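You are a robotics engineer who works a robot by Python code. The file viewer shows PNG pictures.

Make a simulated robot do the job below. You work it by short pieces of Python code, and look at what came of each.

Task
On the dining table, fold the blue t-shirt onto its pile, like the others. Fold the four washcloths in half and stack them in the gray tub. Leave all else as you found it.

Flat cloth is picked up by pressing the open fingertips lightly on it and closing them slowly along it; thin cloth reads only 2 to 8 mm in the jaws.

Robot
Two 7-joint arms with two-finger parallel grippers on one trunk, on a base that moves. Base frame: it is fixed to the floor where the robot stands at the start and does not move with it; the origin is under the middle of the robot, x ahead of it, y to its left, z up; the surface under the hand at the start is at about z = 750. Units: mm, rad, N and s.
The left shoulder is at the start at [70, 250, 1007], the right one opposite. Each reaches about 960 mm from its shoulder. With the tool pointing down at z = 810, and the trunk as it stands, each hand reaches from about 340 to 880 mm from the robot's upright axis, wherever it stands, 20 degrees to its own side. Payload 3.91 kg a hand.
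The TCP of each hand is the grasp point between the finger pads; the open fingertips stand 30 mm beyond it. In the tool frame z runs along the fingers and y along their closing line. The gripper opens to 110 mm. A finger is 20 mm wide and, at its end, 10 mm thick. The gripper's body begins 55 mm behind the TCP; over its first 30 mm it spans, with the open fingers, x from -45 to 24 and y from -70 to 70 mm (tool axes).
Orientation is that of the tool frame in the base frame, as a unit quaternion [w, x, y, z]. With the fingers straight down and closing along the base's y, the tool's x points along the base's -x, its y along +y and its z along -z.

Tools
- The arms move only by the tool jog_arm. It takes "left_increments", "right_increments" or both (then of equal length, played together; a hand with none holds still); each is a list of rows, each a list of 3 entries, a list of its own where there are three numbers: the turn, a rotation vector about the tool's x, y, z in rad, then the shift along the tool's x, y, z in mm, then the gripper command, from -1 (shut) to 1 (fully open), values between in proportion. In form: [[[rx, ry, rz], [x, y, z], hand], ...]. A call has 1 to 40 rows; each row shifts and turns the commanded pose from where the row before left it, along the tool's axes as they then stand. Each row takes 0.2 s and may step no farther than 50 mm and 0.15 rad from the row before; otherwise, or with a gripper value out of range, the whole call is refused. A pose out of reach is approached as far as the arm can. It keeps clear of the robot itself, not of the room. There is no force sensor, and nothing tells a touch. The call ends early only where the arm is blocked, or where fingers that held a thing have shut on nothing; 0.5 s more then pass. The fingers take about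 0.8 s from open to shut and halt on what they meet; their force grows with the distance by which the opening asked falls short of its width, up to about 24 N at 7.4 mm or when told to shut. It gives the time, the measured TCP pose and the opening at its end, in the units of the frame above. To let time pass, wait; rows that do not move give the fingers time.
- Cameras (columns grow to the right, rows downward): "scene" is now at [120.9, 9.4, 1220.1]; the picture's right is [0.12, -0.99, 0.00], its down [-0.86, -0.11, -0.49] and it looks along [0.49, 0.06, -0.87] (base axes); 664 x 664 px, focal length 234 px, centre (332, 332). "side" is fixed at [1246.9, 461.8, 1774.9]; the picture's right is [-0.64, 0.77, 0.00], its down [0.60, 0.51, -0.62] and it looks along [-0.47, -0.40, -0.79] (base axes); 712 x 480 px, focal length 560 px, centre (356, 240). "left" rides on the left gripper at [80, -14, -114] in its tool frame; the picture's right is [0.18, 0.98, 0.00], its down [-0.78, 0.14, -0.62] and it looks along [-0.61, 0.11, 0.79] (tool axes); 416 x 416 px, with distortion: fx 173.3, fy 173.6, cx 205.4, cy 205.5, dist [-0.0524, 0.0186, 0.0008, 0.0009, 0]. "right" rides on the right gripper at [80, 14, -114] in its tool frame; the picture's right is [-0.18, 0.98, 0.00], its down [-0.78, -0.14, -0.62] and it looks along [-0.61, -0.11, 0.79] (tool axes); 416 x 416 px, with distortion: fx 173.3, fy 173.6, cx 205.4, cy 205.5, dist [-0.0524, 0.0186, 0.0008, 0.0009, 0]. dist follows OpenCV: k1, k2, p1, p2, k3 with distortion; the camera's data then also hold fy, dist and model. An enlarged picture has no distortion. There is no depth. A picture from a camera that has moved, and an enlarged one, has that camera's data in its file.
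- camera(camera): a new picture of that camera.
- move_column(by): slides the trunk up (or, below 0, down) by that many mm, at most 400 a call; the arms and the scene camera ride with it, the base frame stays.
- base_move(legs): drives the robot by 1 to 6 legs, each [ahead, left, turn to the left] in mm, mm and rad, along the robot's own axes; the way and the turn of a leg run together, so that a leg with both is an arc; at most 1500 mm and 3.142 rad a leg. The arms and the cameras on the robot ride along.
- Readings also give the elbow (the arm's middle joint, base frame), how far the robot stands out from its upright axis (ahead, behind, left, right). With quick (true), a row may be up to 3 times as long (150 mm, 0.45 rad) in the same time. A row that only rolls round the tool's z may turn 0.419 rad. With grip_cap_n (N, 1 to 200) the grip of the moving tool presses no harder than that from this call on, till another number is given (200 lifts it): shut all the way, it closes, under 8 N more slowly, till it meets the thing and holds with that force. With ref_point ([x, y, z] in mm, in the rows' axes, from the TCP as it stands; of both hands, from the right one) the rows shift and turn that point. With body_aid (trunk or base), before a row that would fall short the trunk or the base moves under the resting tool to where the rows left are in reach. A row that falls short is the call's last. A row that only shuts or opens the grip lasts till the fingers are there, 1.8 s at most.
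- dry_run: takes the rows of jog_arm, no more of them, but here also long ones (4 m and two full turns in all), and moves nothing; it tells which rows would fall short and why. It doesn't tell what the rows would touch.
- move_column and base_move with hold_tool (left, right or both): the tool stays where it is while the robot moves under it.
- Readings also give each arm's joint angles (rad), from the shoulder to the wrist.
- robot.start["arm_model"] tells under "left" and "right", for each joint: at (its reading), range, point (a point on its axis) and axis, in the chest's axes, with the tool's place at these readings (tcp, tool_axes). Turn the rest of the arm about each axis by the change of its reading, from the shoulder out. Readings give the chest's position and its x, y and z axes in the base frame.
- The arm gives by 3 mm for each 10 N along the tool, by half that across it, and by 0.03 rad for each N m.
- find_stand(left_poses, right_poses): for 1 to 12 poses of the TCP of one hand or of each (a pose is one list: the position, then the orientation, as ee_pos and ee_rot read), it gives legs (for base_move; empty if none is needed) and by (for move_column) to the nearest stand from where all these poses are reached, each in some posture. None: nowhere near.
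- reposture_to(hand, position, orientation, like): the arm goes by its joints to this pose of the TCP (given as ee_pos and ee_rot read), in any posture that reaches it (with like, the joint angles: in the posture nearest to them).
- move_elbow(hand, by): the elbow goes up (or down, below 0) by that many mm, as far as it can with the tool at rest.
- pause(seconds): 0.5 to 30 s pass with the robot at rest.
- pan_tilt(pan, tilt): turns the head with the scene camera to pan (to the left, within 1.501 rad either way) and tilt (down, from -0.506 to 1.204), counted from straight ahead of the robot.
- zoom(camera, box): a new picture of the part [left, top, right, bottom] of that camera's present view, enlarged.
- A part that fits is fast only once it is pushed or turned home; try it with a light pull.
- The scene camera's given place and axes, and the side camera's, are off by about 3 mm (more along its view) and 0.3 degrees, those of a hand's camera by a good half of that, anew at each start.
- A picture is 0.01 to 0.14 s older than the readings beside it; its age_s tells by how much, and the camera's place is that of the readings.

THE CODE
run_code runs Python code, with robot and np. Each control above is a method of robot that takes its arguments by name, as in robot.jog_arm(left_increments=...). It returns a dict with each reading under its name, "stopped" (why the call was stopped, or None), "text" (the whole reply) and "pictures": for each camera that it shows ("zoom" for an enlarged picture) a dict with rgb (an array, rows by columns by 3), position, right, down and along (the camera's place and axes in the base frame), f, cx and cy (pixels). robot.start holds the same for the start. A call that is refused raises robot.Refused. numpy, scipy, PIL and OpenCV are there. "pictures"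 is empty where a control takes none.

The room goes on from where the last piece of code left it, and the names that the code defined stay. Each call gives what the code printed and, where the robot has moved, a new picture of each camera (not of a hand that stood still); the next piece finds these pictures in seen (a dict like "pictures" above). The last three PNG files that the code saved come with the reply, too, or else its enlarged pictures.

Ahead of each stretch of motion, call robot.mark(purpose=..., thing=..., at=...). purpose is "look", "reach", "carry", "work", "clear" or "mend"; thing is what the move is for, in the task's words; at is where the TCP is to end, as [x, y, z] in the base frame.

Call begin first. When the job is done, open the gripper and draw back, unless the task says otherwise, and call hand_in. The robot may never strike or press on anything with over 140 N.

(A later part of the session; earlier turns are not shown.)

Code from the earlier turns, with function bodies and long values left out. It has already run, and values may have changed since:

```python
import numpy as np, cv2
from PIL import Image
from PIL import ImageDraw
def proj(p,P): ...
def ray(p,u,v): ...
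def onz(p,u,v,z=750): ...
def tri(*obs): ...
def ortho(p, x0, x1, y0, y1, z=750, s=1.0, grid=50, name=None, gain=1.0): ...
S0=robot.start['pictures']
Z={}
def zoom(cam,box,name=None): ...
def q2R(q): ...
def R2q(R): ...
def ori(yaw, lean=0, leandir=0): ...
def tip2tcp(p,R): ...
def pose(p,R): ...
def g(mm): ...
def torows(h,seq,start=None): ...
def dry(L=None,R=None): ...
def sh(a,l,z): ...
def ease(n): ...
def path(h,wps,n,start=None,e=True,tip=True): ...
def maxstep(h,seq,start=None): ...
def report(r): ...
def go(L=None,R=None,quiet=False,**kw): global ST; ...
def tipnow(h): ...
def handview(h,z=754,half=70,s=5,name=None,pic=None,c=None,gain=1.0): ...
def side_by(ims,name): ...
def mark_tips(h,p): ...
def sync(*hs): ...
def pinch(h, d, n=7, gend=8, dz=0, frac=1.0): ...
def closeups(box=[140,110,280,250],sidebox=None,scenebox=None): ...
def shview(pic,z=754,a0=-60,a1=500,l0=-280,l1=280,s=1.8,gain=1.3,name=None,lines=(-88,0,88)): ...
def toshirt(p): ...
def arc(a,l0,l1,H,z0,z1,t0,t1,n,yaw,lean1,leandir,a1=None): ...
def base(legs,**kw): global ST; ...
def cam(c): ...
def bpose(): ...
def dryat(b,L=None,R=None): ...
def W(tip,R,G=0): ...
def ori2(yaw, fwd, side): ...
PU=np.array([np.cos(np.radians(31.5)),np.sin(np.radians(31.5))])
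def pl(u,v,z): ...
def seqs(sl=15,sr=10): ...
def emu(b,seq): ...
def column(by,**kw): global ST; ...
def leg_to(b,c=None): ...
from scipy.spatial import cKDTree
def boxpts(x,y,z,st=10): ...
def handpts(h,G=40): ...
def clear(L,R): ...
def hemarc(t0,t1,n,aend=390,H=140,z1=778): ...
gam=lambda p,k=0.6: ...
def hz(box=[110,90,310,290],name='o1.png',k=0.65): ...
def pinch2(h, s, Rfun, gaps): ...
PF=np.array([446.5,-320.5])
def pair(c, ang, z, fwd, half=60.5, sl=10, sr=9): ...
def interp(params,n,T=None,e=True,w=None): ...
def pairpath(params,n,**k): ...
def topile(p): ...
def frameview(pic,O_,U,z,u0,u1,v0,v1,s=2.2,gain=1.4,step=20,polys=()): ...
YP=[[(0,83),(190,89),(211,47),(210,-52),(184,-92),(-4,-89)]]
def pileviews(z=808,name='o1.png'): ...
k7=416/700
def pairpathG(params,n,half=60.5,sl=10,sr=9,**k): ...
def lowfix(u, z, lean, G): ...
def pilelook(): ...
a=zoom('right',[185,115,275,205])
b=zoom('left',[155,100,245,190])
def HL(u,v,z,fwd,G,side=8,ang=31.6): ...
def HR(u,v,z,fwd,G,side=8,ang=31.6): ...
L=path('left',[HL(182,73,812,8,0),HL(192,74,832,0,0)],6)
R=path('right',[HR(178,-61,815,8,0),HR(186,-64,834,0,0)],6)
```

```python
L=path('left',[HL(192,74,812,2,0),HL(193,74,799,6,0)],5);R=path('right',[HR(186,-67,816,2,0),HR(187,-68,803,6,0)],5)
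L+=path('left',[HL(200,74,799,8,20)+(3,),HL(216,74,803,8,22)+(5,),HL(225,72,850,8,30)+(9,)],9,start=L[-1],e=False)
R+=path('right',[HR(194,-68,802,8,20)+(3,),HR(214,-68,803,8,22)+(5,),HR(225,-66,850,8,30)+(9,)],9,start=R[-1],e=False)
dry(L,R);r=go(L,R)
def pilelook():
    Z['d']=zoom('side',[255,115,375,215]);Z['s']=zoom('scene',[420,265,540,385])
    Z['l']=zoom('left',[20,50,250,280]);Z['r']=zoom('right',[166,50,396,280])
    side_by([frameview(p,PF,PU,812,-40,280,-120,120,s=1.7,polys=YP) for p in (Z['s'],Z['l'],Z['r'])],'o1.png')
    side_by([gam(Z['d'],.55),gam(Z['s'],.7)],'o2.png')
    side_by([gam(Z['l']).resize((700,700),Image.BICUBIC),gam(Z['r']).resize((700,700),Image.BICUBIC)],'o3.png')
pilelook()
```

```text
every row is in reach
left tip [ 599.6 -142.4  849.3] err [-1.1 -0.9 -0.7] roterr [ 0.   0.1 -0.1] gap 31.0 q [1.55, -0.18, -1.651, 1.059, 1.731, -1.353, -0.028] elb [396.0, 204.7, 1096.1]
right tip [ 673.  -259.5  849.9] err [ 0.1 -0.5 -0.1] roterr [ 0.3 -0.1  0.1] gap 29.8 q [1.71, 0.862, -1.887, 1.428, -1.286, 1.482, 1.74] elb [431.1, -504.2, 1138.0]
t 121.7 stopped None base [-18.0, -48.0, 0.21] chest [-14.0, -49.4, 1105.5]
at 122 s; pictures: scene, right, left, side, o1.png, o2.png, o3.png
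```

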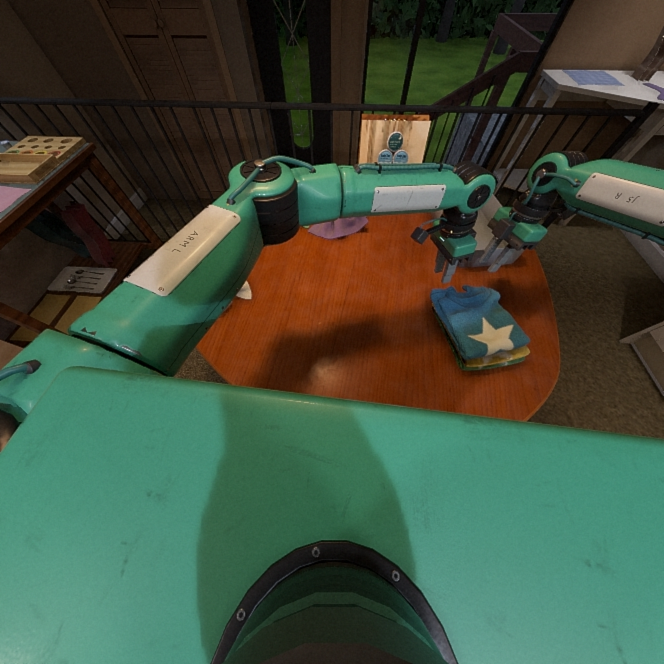

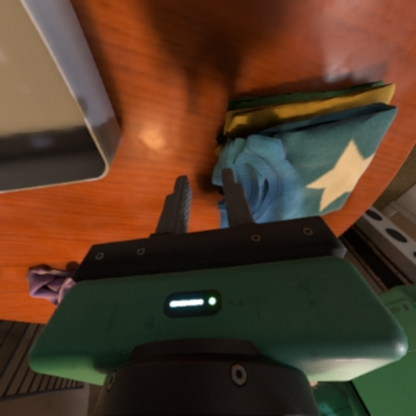

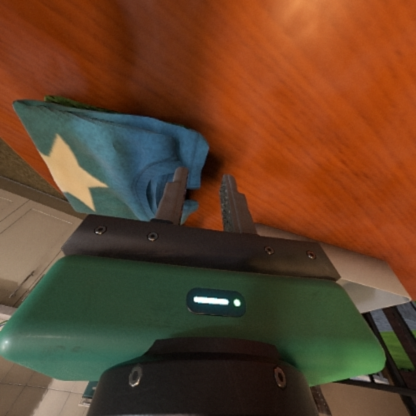

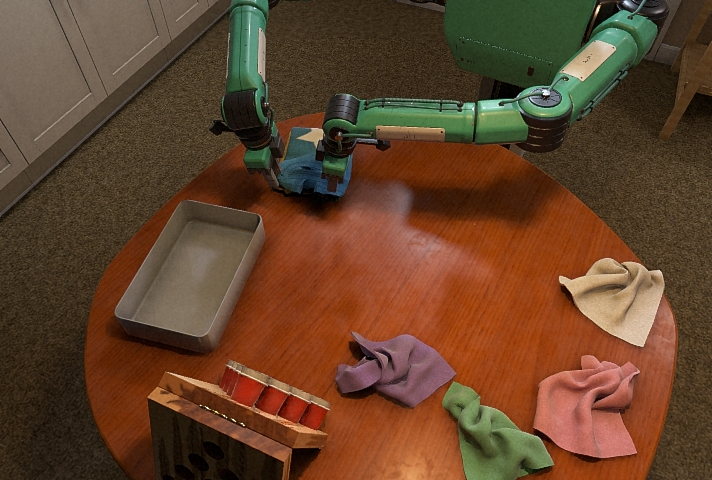

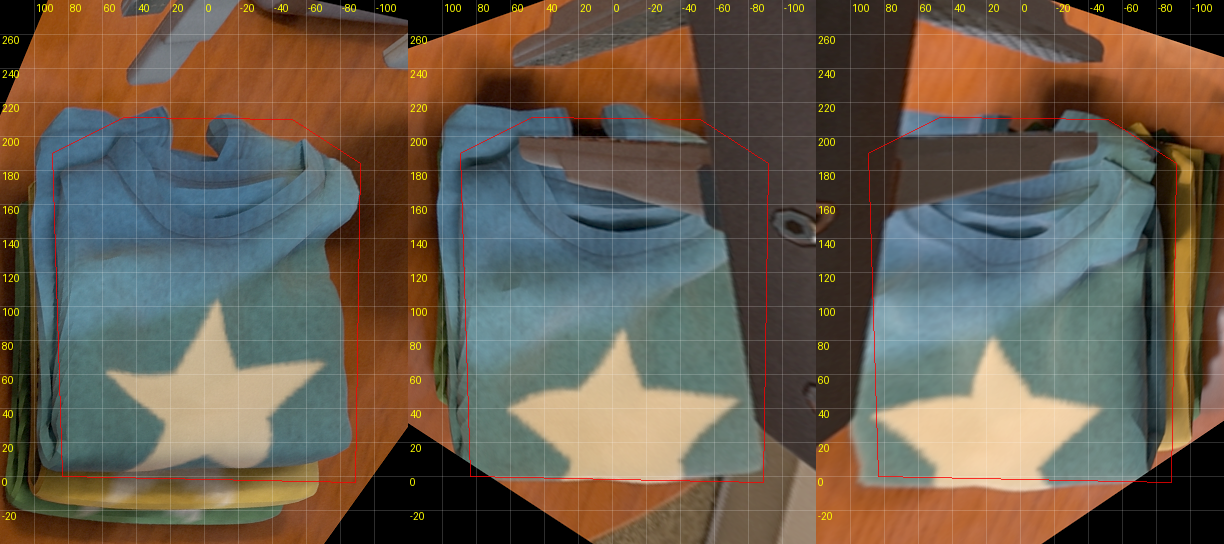

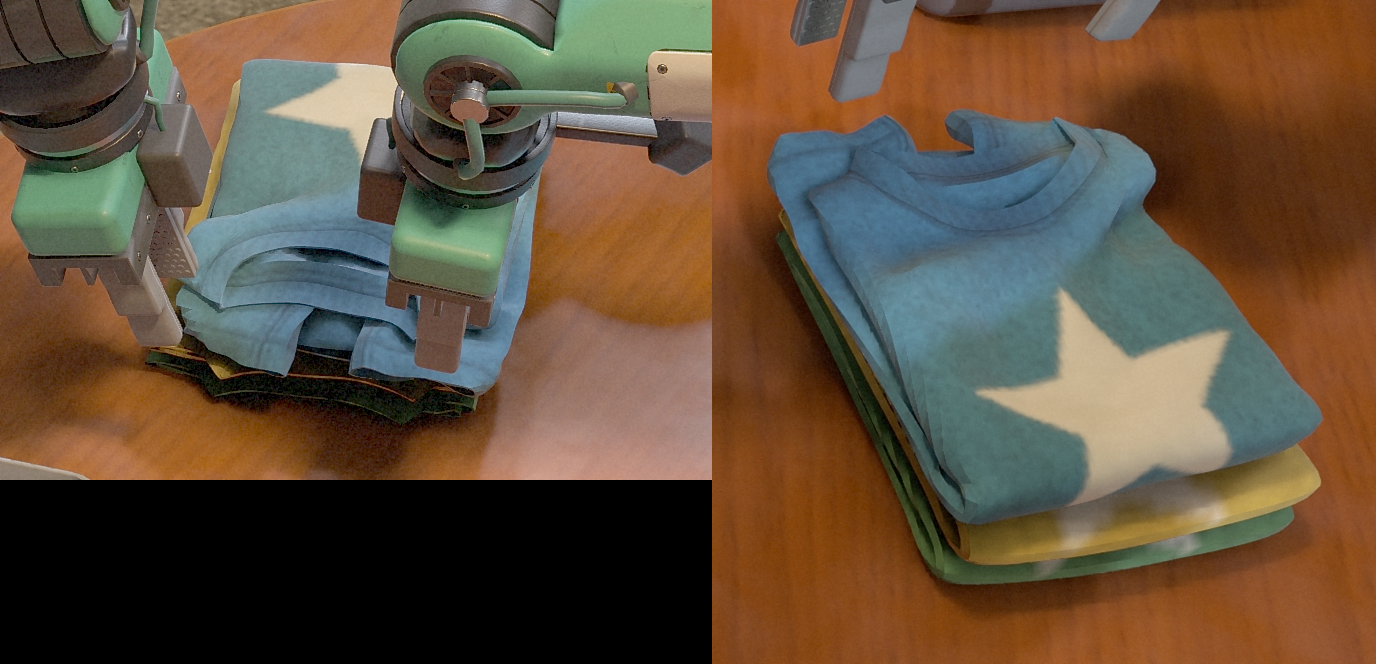

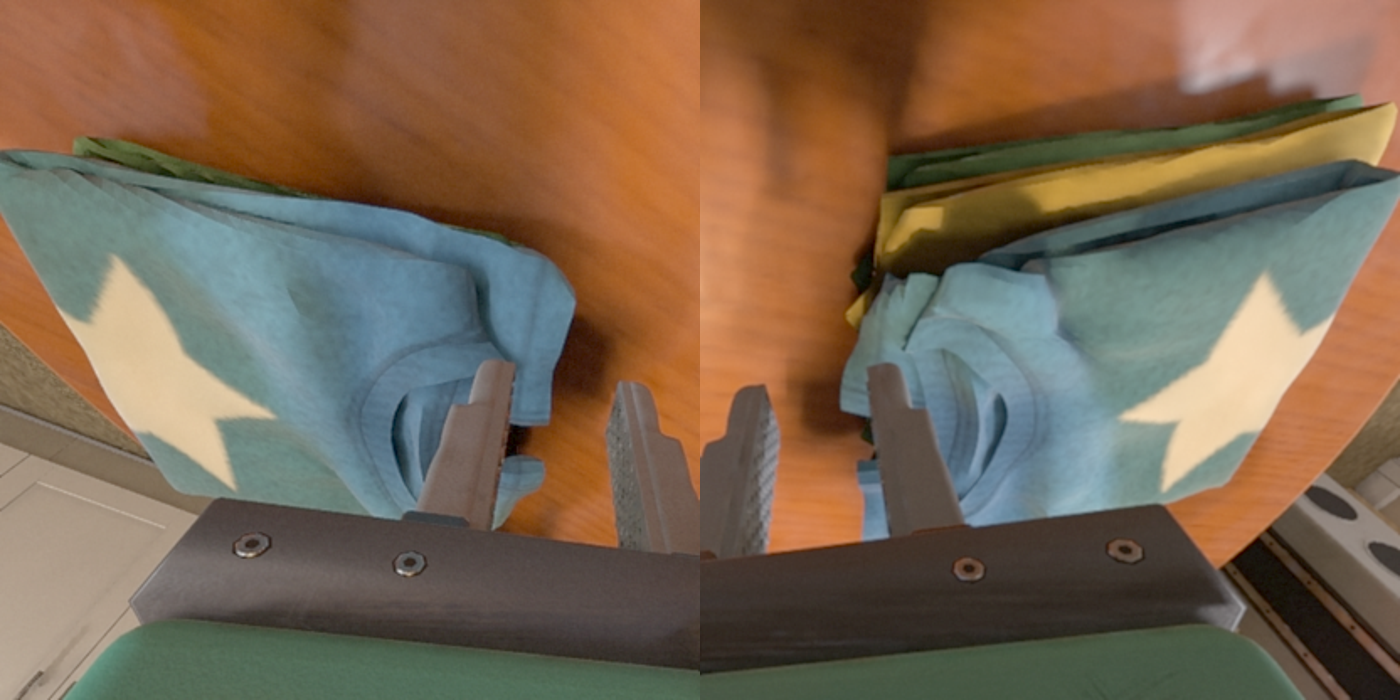

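```python
S_,L_,R_=Z['s'],Z['l'],Z['r']
for n,obs in [('startip',[(S_,347,287),(L_,275*k7,418*k7),(R_,421*k7,418*k7)]),('starL',[(S_,264,392),(L_,115*k7,254*k7),(R_,462*k7,491*k7)]),('starR',[(S_,517,331),(L_,234*k7,489*k7),(R_,567*k7,270*k7)]),
('neckR',[(S_,343,118),(R_,205*k7,350*k7),(Z['d'],221,307)]),('shL',[(S_,97,190),(L_,468*k7,266*k7)]),('humpR',[(S_,442,168),(R_,352*k7,292*k7),(Z['d'],186,238)]),('foldL',[(S_,258,515),(L_,2*k7,158*k7)]),('foldR',[(S_,609,420),(R_,697*k7,174*k7),(Z['d'],245,62)])]:
    X,e=tri(*obs);print(n,topile(X),e)
```

```text
startip [ 95.4   4.1 825.1] [2.9 1.8 3.4]
starL [ 53.7  68.5 825.1] [2.6 2.1 2.6]
starR [ 58.2 -56.6 825.9] [2.7 2.4 3.2]
neckR [191.3 -52.  817.6] [2.6 3.5 1.7]
shL [179.5  88.3 815.3] [3. 3.]
humpR [148.4 -74.6 827.8] [1.9 9.  7.9]
foldL [  8.5  88.  809.4] [0.8 0.8]
foldR [ 14.4 -78.6 818.4] [1.4 1.3 0.2]
at 122 s; pictures: none, as the robot has not moved
```

```python
Z['dw']=zoom('side',[550,245,680,355]);gam(Z['dw'],.7).save('o1.png')
Z['sw']=Z['s_cl']
Image.fromarray(Z['s_cl']['rgb']).crop((0,360,340,600)).resize((1020,720),Image.BICUBIC).save('o2.png')
p=S0['left'];Image.fromarray(p['rgb']).crop((180,0,380,120)).resize((1000,600),Image.BICUBIC).save('o3.png')
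```

```text
at 122 s; pictures: o1.png, o2.png, o3.png
```

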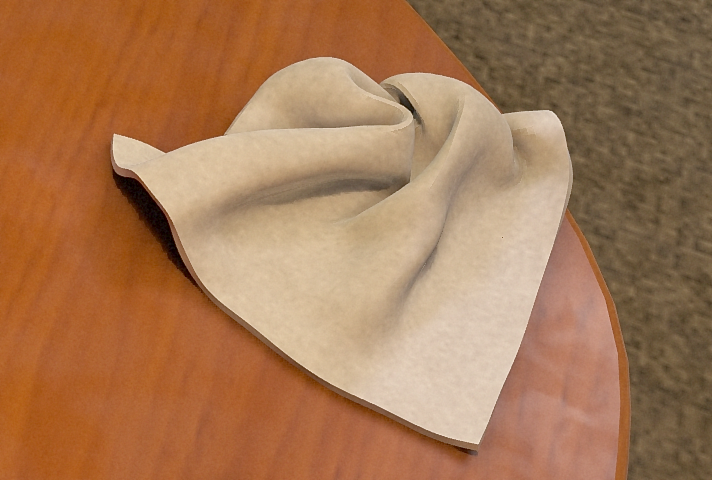

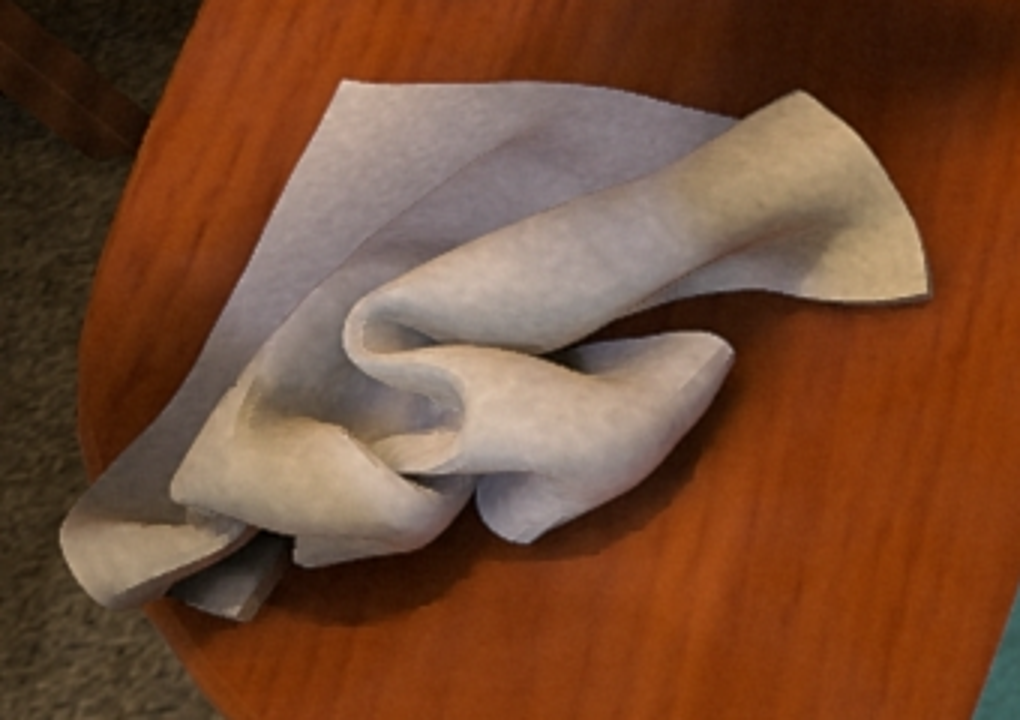

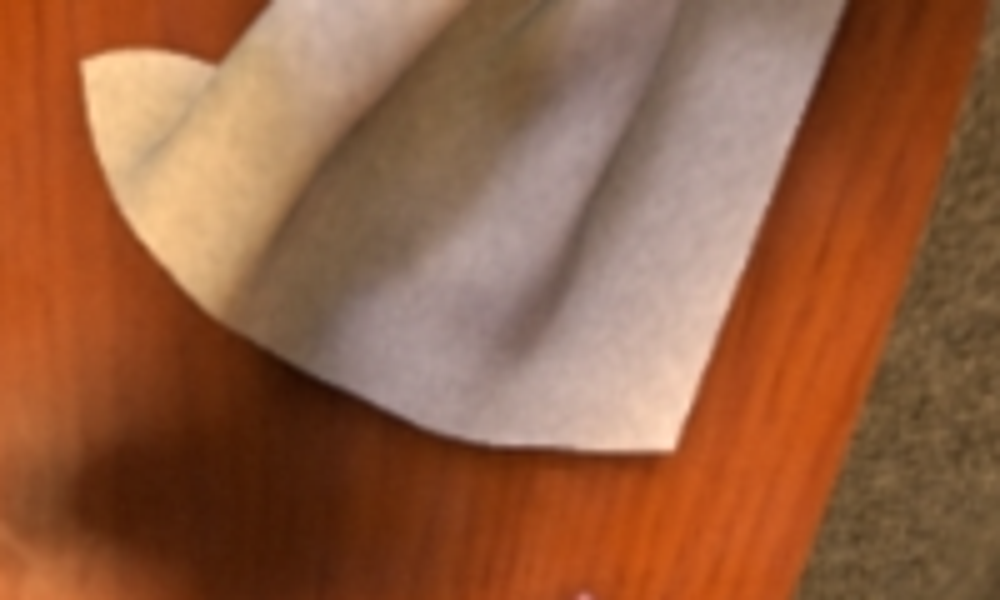

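```python
sc=Z['s_cl'];dw=Z['dw'];l0=S0['left']
cs=lambda x,y:(sc,x/3,360+y/3); cl=lambda x,y:(l0,180+x/5,y/5)
print('A',tri((dw,480,444),cs(342,80),cl(676,450)))
print('B',tri((dw,114,134),cs(930,293),cl(82,60)))
print('ridge',tri((dw,168,215),cs(802,91),cl(218,318)))
def curve3d(pa,A,pb,B,zs=np.arange(750,840,1.)):
    B=np.array(B,float);Bd=np.vstack([np.linspace(B[i],B[i+1],30) for i in range(len(B)-1)]);T=cKDTree(Bd);out=[]
    for a in A:
        P=np.array([onz(pa,*a,z) for z in zs]);dd=T.query(proj(pb,P))[0];out.append(P[dd.argmin()])
    return np.array(out)
E=curve3d(dw,[(480,444),(400,417),(330,383),(260,338),(205,290),(178,240),(165,208),(135,175),(113,163),(114,134)],l0,[(180+x/5,y/5) for x,y in[(676,450),(480,443),(400,422),(300,373),(220,320),(150,252),(105,180),(88,120),(82,60)]])
print(E.round(),np.linalg.norm(np.diff(E,axis=0),axis=1).sum())
side_by([ortho(sc,280,540,320,600,z=758,s=2.4,grid=20),ortho(dw,280,540,320,600,z=758,s=2.4,grid=20)],'o1.png')
```

```text
A (array([475.5, 567.6, 760.4]), array([1.5, 1.7, 2.7]))
B (array([423.3, 357.4, 755.2]), array([1. , 1.5, 2.2]))
ridge (array([472.1, 404.2, 782.6]), array([2.1, 1.8, 3.7]))
[[473. 568. 755.]
 [480. 535. 750.]
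 [484. 502. 750.]
 [483. 466. 750.]
 [476. 434. 751.]
 [471. 411. 767.]
 [466. 399. 777.]
 [454. 378. 772.]
 [437. 365. 751.]
 [420. 357. 750.]] 254.18503964033135
at 122 s; pictures: o1.png
```

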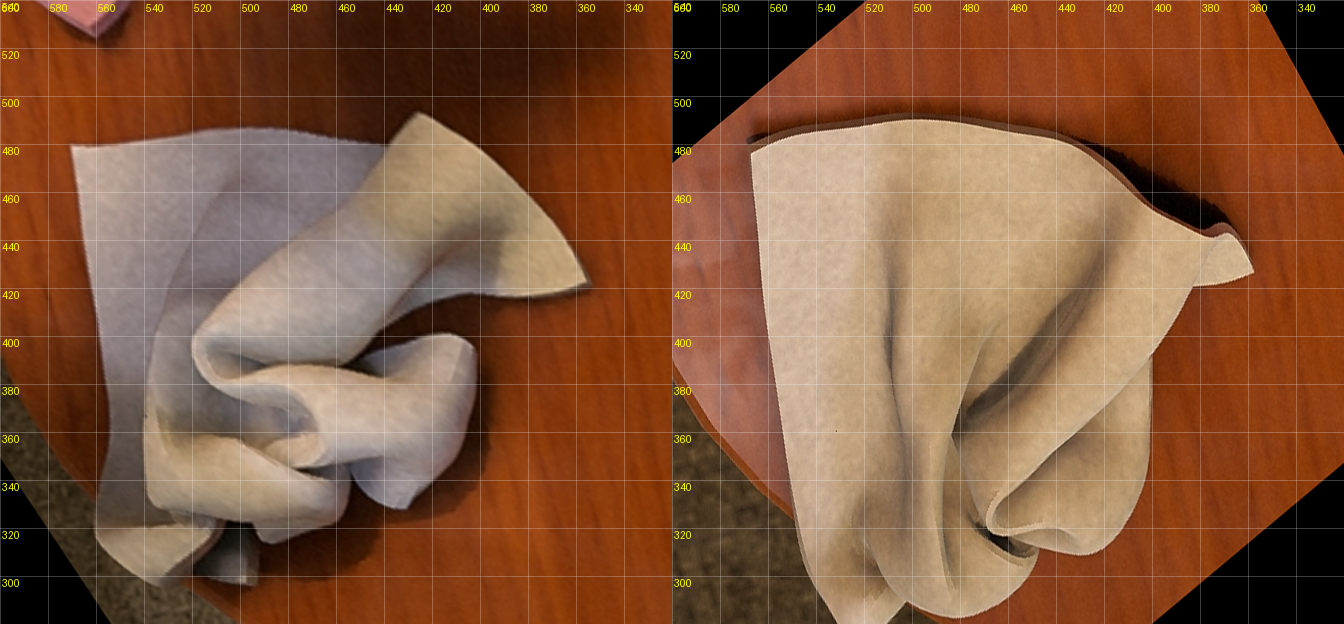

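```python
def P3(x,y,z): return np.array([x,y,z],float)
gA=(P3(463,553,775),ori(-87),36);gB=(P3(429.5,376,778),ori(-158),36)
L=path('left',[(P3(560,150,900),ori(-70),34),(P3(475,520,840),ori(-85),36),gA],26)
R=path('right',[(P3(600,-50,900),ori(-205),34),(P3(445,340,840),ori(-163),36),gB],26)
print(maxstep('left',L),maxstep('right',R),clear(L,R));dry(L,R)
# hang pose
TU=np.array([np.cos(np.radians(26.3)),np.sin(np.radians(26.3))]);TV=np.array([-TU[1],TU[0]]);TC=np.array([943.,-236])
def tb(u,v,z): return np.r_[TC+u*TU+v*TV,z]
for b in [(340,-580,0.75,0),(380,-600,0.8,0),(400,-620,0.9,0),(400,-620,0.9,80)]:
    print(b)
    dryat(b,[W(tb(-112,60,1100),ori(26.3)),W(tb(-112,60,1010),ori(26.3)),W(tb(-112,-60,880),ori(26.3)),W(tb(-112,55,770),ori(26.3))],[W(tb(112,60,1100),ori(26.3)),W(tb(112,60,1010),ori(26.3)),W(tb(112,-60,880),ori(26.3)),W(tb(112,55,770),ori(26.3))])
```

```text
(np.float64(40.58252755826186), np.float64(0.03209485056877025)) (np.float64(38.52245144451958), np.float64(0.08611436239749863)) [33, 29, 26, 23, 19, 16, 9, 6, 1, 1, 1, 1, 2, 3, 3, 2, 1, 2, 6, 4, 8, 13, 17, 19, 21, 23]
right hand would fall short: row 23, 24, 25, 26 (row 23: joint 2 at its end (1 is at the shoulder); short by 11.0 mm and 0.017 rad; no clear posture reaches the last pose from here; it does with the base 71.0 mm ahead and 71.0 to the left; it does with the tool turned by [0.489, 0.192, 0.0] rad about the base axes; with body_aid the robot looks for a place from which the rows are in reach)
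(340, -580, 0.75, 0)
right hand would fall short: row 1, 2, 3, 4 (row 1: joint 3, 7 at its end (1 is at the shoulder); short by 123.0 mm and 0.75 rad; the last pose is in reach with the trunk moved by -150.0 mm; with body_aid the robot looks for a place from which the rows are in reach)
(380, -600, 0.8, 0)
right hand would fall short: row 1, 2, 3, 4 (row 1: joint 3, 7 at its end (1 is at the shoulder); short by 131.0 mm and 0.838 rad; the last pose is in reach with the trunk moved by -150.0 mm; with body_aid the robot looks for a place from which the rows are in reach)
(400, -620, 0.9, 0)
right hand would fall short: row 1, 2, 3, 4 (row 1: joint 3, 7 at its end (1 is at the shoulder); short by 125.0 mm and 0.908 rad; another posture of the arm reaches the last pose; with body_aid the robot looks for a place from which the rows are in reach)
(400, -620, 0.9, 80)
right hand would fall short: row 1, 2, 3, 4 (row 1: joint 3, 7 at its end (1 is at the shoulder); short by 106.0 mm and 0.925 rad; the last pose is in reach with the trunk moved by -100.0 mm; with body_aid the robot looks for a place from which the rows are in reach)
at 122 s; pictures: scene, side
```

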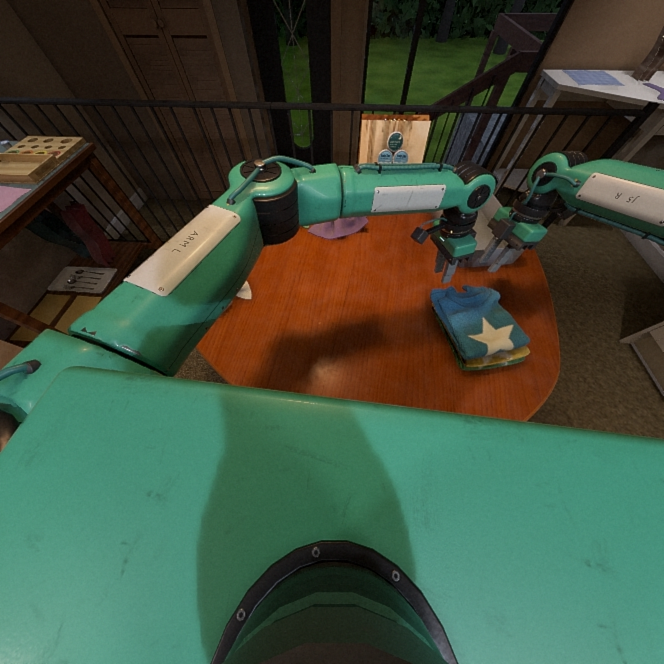

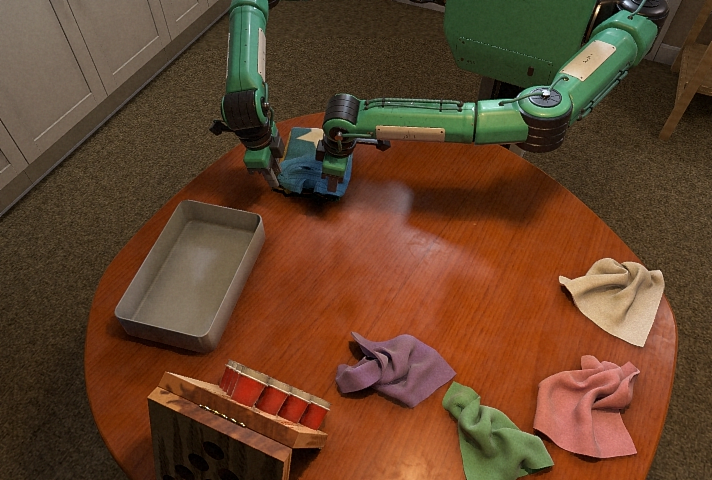

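```python
robot.mark(purpose='reach',thing='white washcloth',at=[463,553,780])
base([leg_to((15,170,0.2))])
gA=(P3(463,553,775),ori2(-87,0,5),36);gB=(P3(429.5,376,780),ori2(-158,0,-5),36)
L=path('left',[(P3(560,330,880),ori2(-72,0,8),34),(P3(475,535,830),ori2(-85,0,6),36),gA],16)
R=path('right',[(P3(620,60,870),ori(-222),34),(P3(445,335,840),ori2(-166,0,-4),36),gB],20)
print(maxstep('left',L),maxstep('right',R),clear(L,R));dry(L,R)
```

```text
left tip [633.1  72.2 849. ] err [0. 0. 0.] roterr [0. 0. 0.] gap 31.0 q [1.55, -0.178, -1.651, 1.058, 1.731, -1.353, -0.031] elb [431.9, 421.1, 1096.1]
right tip [705.  -45.2 849.8] err [0. 0. 0.] roterr [0. 0. 0.] gap 29.8 q [1.71, 0.86, -1.885, 1.428, -1.286, 1.482, 1.742] elb [460.9, -288.0, 1138.1]
t 123.8 stopped None base [13.4, 175.0, 0.206] chest [19.8, 170.4, 1105.6]
(np.float64(48.557999082377655), np.float64(0.0437248474701205)) (np.float64(37.062917688511), np.float64(0.10051086672982514)) [38, 42, 48, 56, 66, 69, 72, 75, 82, 92, 101, 107, 108, 98, 84, 69, 53, 43, 38, 36]
Traceback (most recent call last):
  File "code61", line 7, in <module>
    print(maxstep('left',L),maxstep('right',R),clear(L,R));dry(L,R)
                                                           ~~~^^^^^
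  File "code8", line 26, in dry
    r=robot.dry_run(**kw); print(r['text']); return r
Refused: give rows for one hand, or as many for the one as for the other
at 124 s; pictures: scene, right, left, side
```

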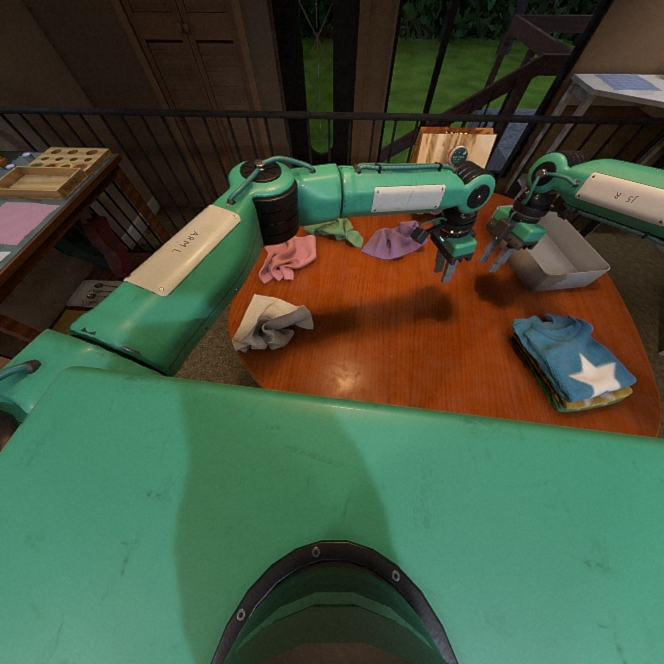

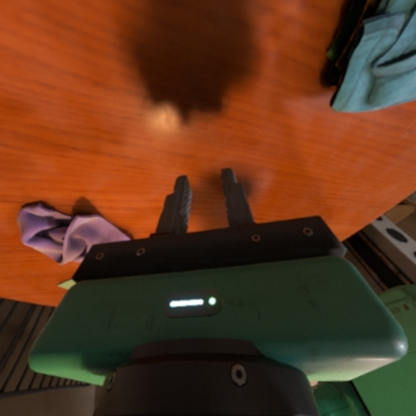

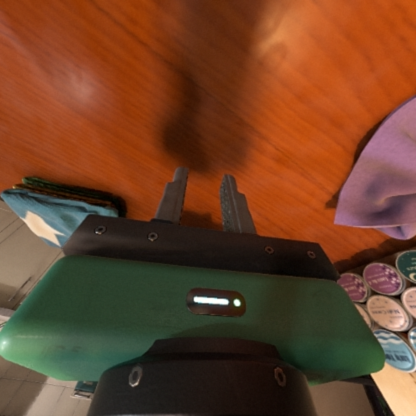

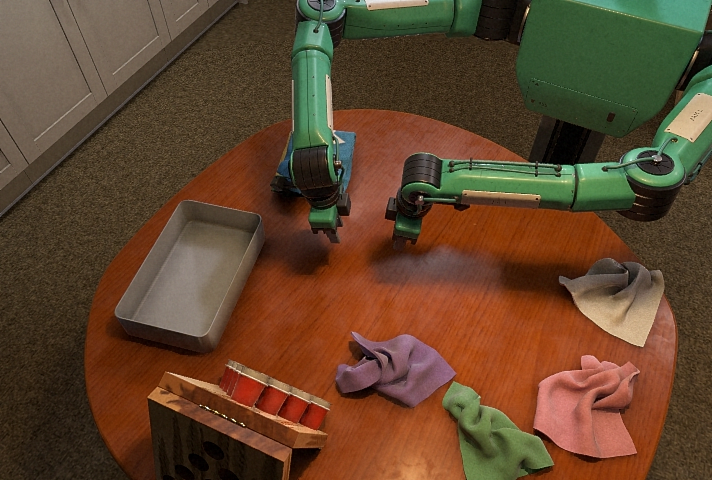

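```python
Z['s2_pink']=zoom('scene',[245,215,335,305]);Z['s2_green']=zoom('scene',[295,195,375,275]);Z['s2_purp']=zoom('scene',[350,200,430,280])
Z['d_pink']=zoom('side',[520,345,660,470]);Z['d_green']=zoom('side',[430,370,570,480]);Z['d_purp']=zoom('side',[325,320,465,420])
_dry=dry
def dry(L=None,R=None):
    n=max(len(L or []),len(R or []))
    return _dry(L+[L[-1]]*(n-len(L)) if L else None,R+[R[-1]]*(n-len(R)) if R else None)
L=path('left',[(P3(560,330,880),ori2(-72,0,8),34),(P3(475,535,830),ori2(-85,0,6),36),gA],18)
r=dry(L,R)
if 'every row is in reach' in r['text']:
    r=go(L,R)
    side_by([handview('left',z=756,pic=cam('left')),handview('right',z=754,pic=cam('right'))],'o1.png')
```

```text
every row is in reach
left tip [463.5 552.5 774.8] err [ 0.4 -0.5 -0.2] roterr [-0.  -0.  -0.1] gap 36.9 q [1.508, 1.025, -1.789, 1.96, 1.494, -1.269, -0.785] elb [183.1, 799.9, 1087.0]
right tip [430.5 375.7 779.7] err [ 0.9 -0.2 -0.3] roterr [-0.1 -0.  -0.1] gap 35.6 q [1.611, 0.017, -1.883, 1.772, -1.689, 1.262, 1.606] elb [523.1, 33.9, 1116.1]
t 128.8 stopped None base [13.3, 174.8, 0.206] chest [17.9, 173.2, 1105.4]
at 129 s; pictures: scene, right, left, side, o1.png
```

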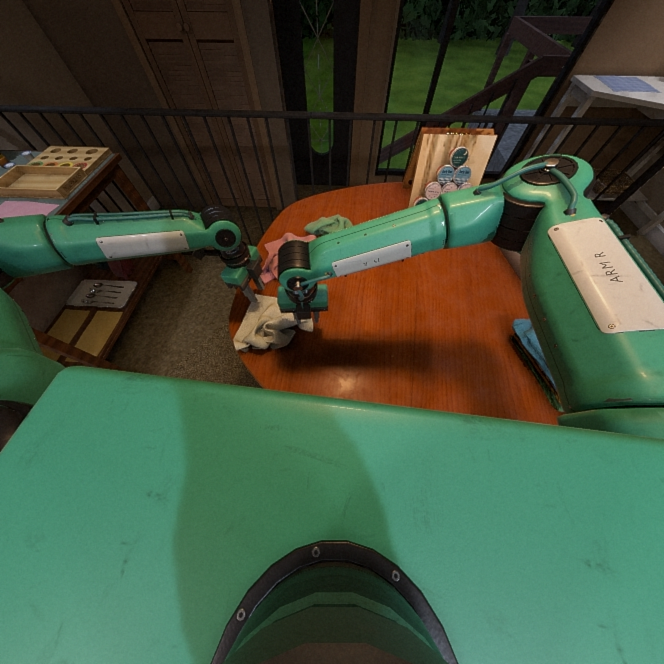

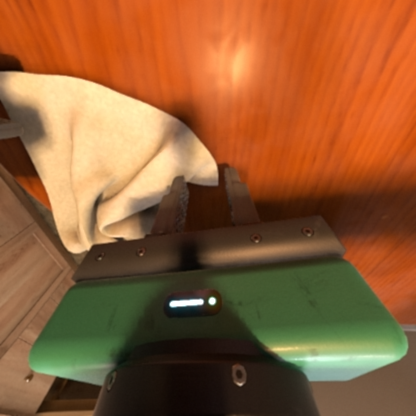

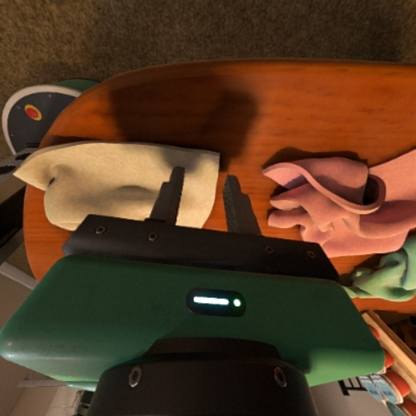

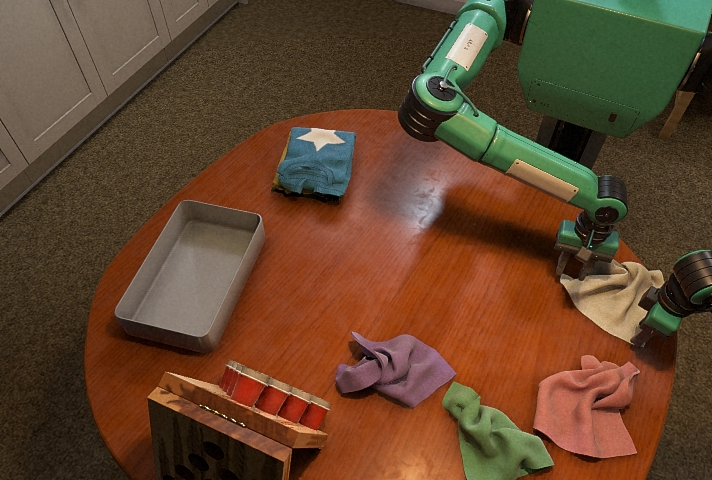

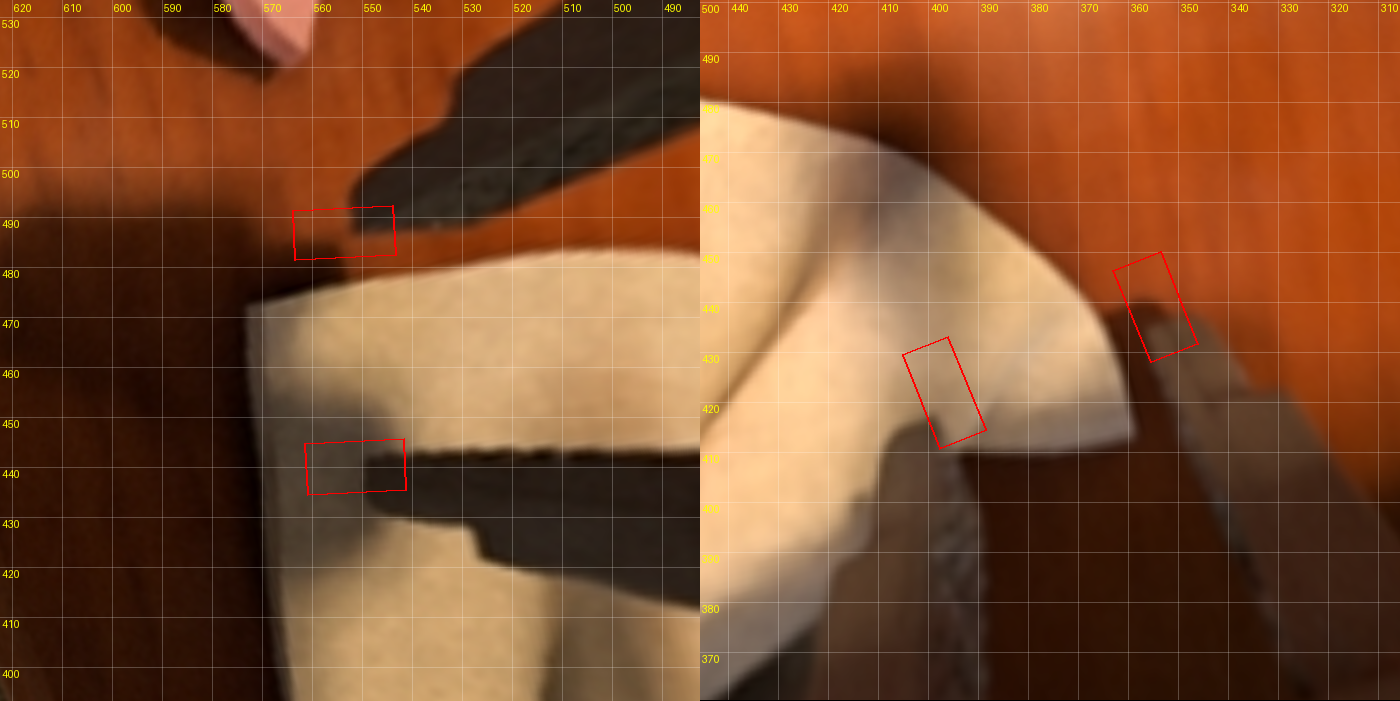

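```python
sync()
def dirv(a): return np.array([np.cos(np.radians(a)),np.sin(np.radians(a))])
r=go(path('left',[(P3(461,556,749.6),gA[1],36)],4),path('right',[(P3(425.5,377,749.6),gB[1],36)],4))
robot.mark(purpose='work',thing='white washcloth',at=[446,556,780])
r=go(pinch('left',dirv(183),n=5,gend=6),pinch('right',dirv(112),n=5,gend=6))
hz(box=[130,110,290,270])
```

```text
left tip [460.9 555.4 752.3] err [ 0.  -0.6  2.7] roterr [-0.   0.3 -0. ] gap 34.4 q [1.464, 1.019, -1.799, 1.936, 1.468, -1.234, -0.799] elb [184.1, 798.9, 1076.8]
right tip [425.7 377.7 755.2] err [0.  0.5 5.6] roterr [ 0.4 -0.3 -0.2] gap 35.6 q [1.571, 0.003, -1.915, 1.758, -1.74, 1.232, 1.621] elb [522.0, 38.1, 1099.1]
t 130.1 stopped None base [13.3, 174.8, 0.206] chest [16.3, 172.1, 1105.6]
left tip [447.4 555.2 752.5] err [ 1.3 -0.   2.9] roterr [-0.  -0.2  0. ] gap 6.8 q [1.478, 1.047, -1.824, 1.983, 1.447, -1.22, -0.773] elb [174.0, 802.9, 1081.1]
right tip [420.7 390.8 755. ] err [ 0.7 -0.3  5.4] roterr [ 0.4 -0.2 -0.1] gap 6.5 q [1.564, -0.028, -1.906, 1.728, -1.733, 1.239, 1.623] elb [518.1, 51.1, 1097.0]
t 136.2 stopped None base [13.3, 174.8, 0.206] chest [17.2, 172.2, 1105.5]
at 136 s; pictures: scene, right, left, side, o1.png
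```

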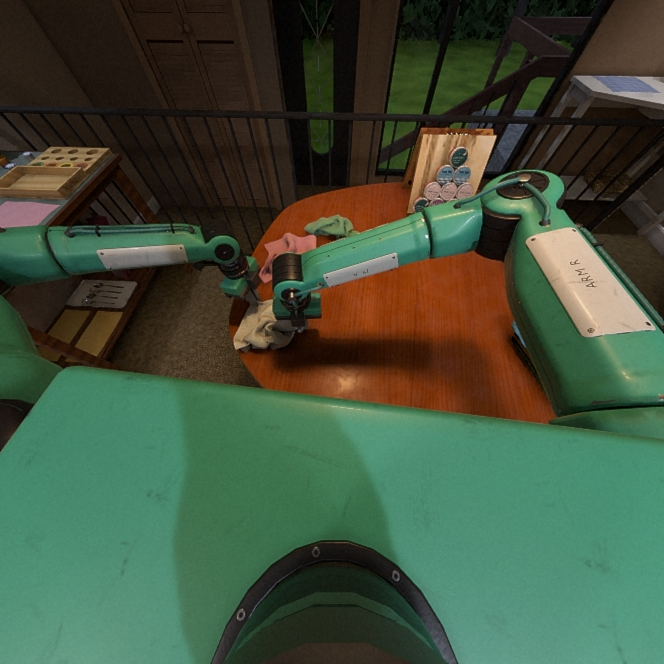

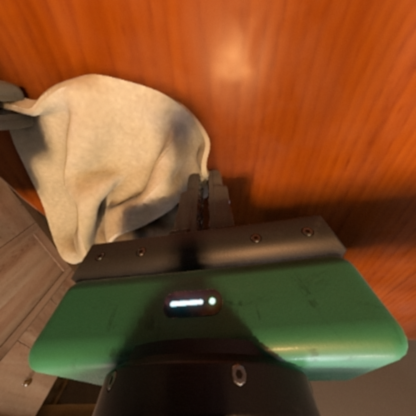

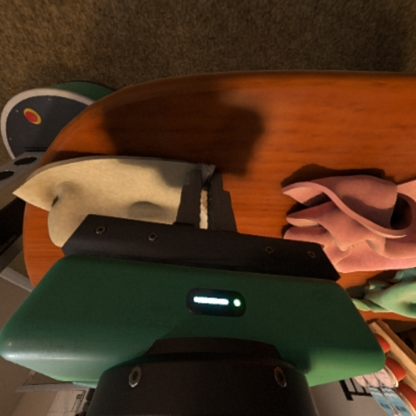

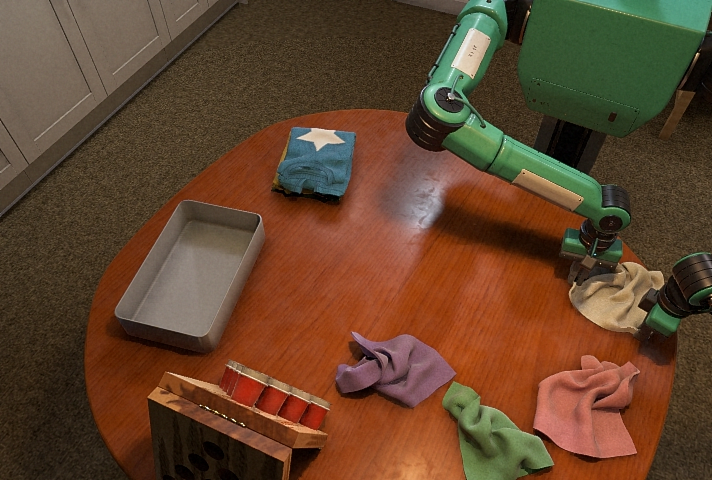

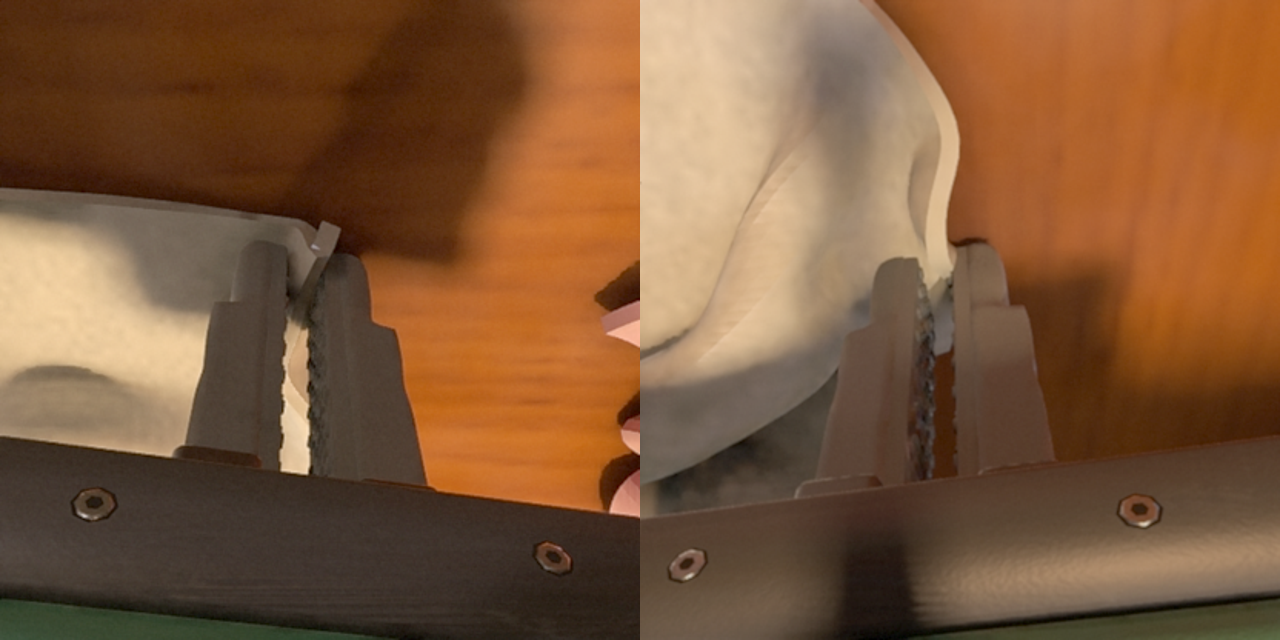

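```python
robot.mark(purpose='work',thing='white washcloth',at=[500,300,1040])
L=path('left',[(P3(450,545,850),ori2(-90,0,5),0,1),(P3(470,490,970),ori(-90),0,2),(P3(500,420,1010),ori(-90),0,3)],18)
R=path('right',[(P3(430,360,850),ori2(-125,0,-3),0,1),(P3(462,280,970),ori(-95),0,2),(P3(500,200,1010),ori(-90),0,3)],18)
print(maxstep('left',L),maxstep('right',R),clear(L,R));r=dry(L,R)
if 'every row is in reach' in r['text']:
    r=go(L,R)
    hz(box=[90,60,330,300]);Z['d']=zoom('side',[420,100,660,300]);gam(Z['d'],.7).save('o2.png')
```

```text
(np.float64(31.861993216941098), np.float64(0.01813562288594933)) (np.float64(34.44757059661785), np.float64(0.11007543190046863)) [27, 30, 35, 42, 51, 47, 43, 40, 38, 37, 37, 39, 41, 44, 45, 46, 47, 47]
every row is in reach
left tip [ 500.7  419.6 1010.7] err [ 0.7 -0.2  0.7] roterr [-0.4  0.1 -0. ] gap 5.9 q [1.862, 0.679, -1.592, 1.897, 1.838, -1.646, -0.55] elb [286.9, 723.0, 1198.1]
right tip [ 499.7  199.1 1009.5] err [-0.3 -0.8 -0.5] roterr [-0.2  0.  -0.1] gap 2.5 q [1.878, 0.531, -1.58, 1.963, -1.272, 1.606, 0.073] elb [502.8, -172.0, 1213.0]
t 140.4 stopped None base [13.3, 174.8, 0.206] chest [18.4, 172.1, 1105.3]
at 141 s; pictures: scene, right, left, side, o1.png, o2.png
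```

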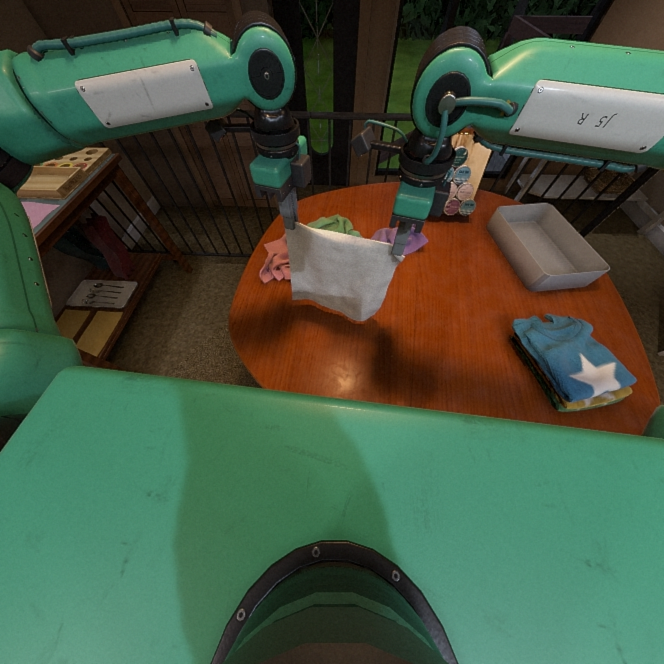

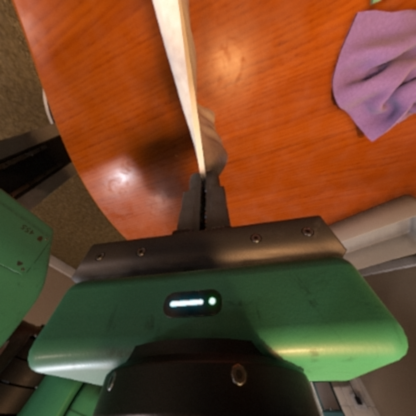

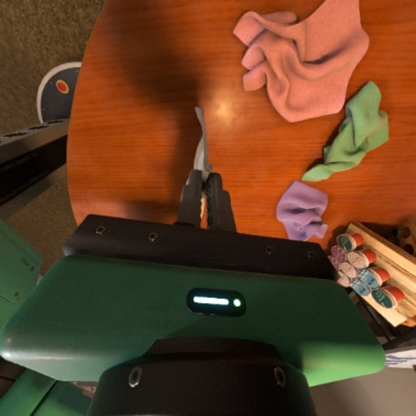

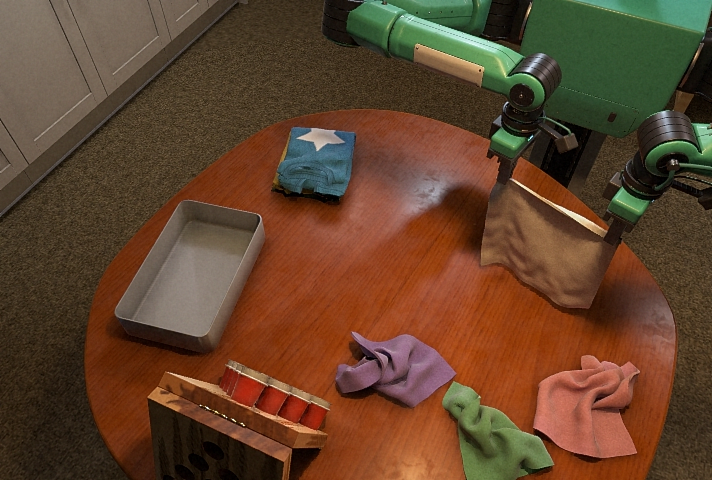

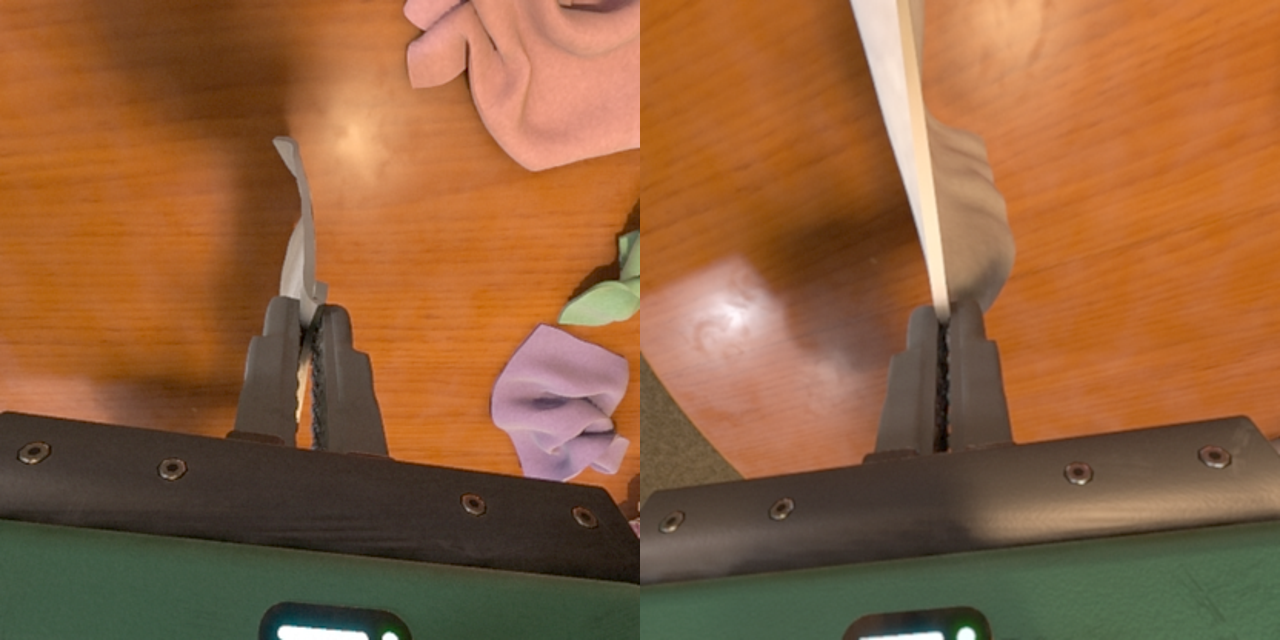

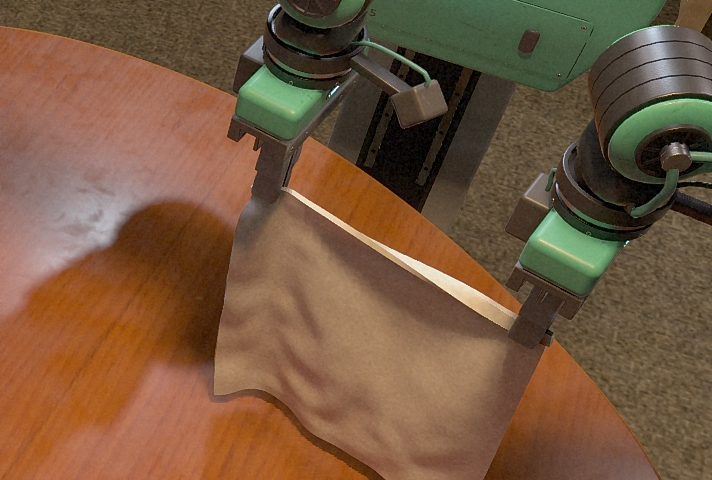

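```python
def wallview(pic,p0,p1,z0,z1,m=50,s=2.0,gain=1.4):
    p0=np.asarray(p0)[:2];p1=np.asarray(p1)[:2];Ln=np.linalg.norm(p1-p0);U=(p1-p0)/Ln
    ss=np.arange(-m,Ln+m,1/s);zs=np.arange(z1,z0,-1/s);Zg,Sg=np.meshgrid(zs,ss,indexing='ij')
    P=np.concatenate([p0+Sg[...,None]*U,Zg[...,None]],-1);uv=proj(pic,P).astype(np.float32)
    im=cv2.remap(np.ascontiguousarray(pic['rgb']),uv[...,0]-.5,uv[...,1]-.5,cv2.INTER_CUBIC)
    I=Image.fromarray((255*(im/255.)**(1/gain)).astype(np.uint8));D=ImageDraw.Draw(I,'RGBA')
    for z in range(int(z0//20+1)*20,int(z1),20): D.line([(0,(z1-z)*s),(I.width,(z1-z)*s)],fill=(255,255,255,45));D.text((2,(z1-z)*s),str(z),fill=(255,255,0,255))
    for a in range(-40,int(Ln+m),20): D.line([((a+m)*s,0),((a+m)*s,I.height)],fill=(255,255,255,45));D.text(((a+m)*s+2,2),str(a),fill=(255,255,0,255))
    return I
Z['d']=zoom('side',[460,150,650,330]);Z['s']=zoom('scene',[270,190,430,350])
tl,tr=tipnow('left')[0],tipnow('right')[0]
side_by([wallview(Z['s'],tl,tr,740,1060),wallview(Z['d'],tl,tr,740,1060)],'o1.png')
side_by([gam(zoom('side',[485,160,525,200])),gam(zoom('scene',[380,225,425,270]))],'o2.png')
```

```text
at 144 s; pictures: o1.png, o2.png
```

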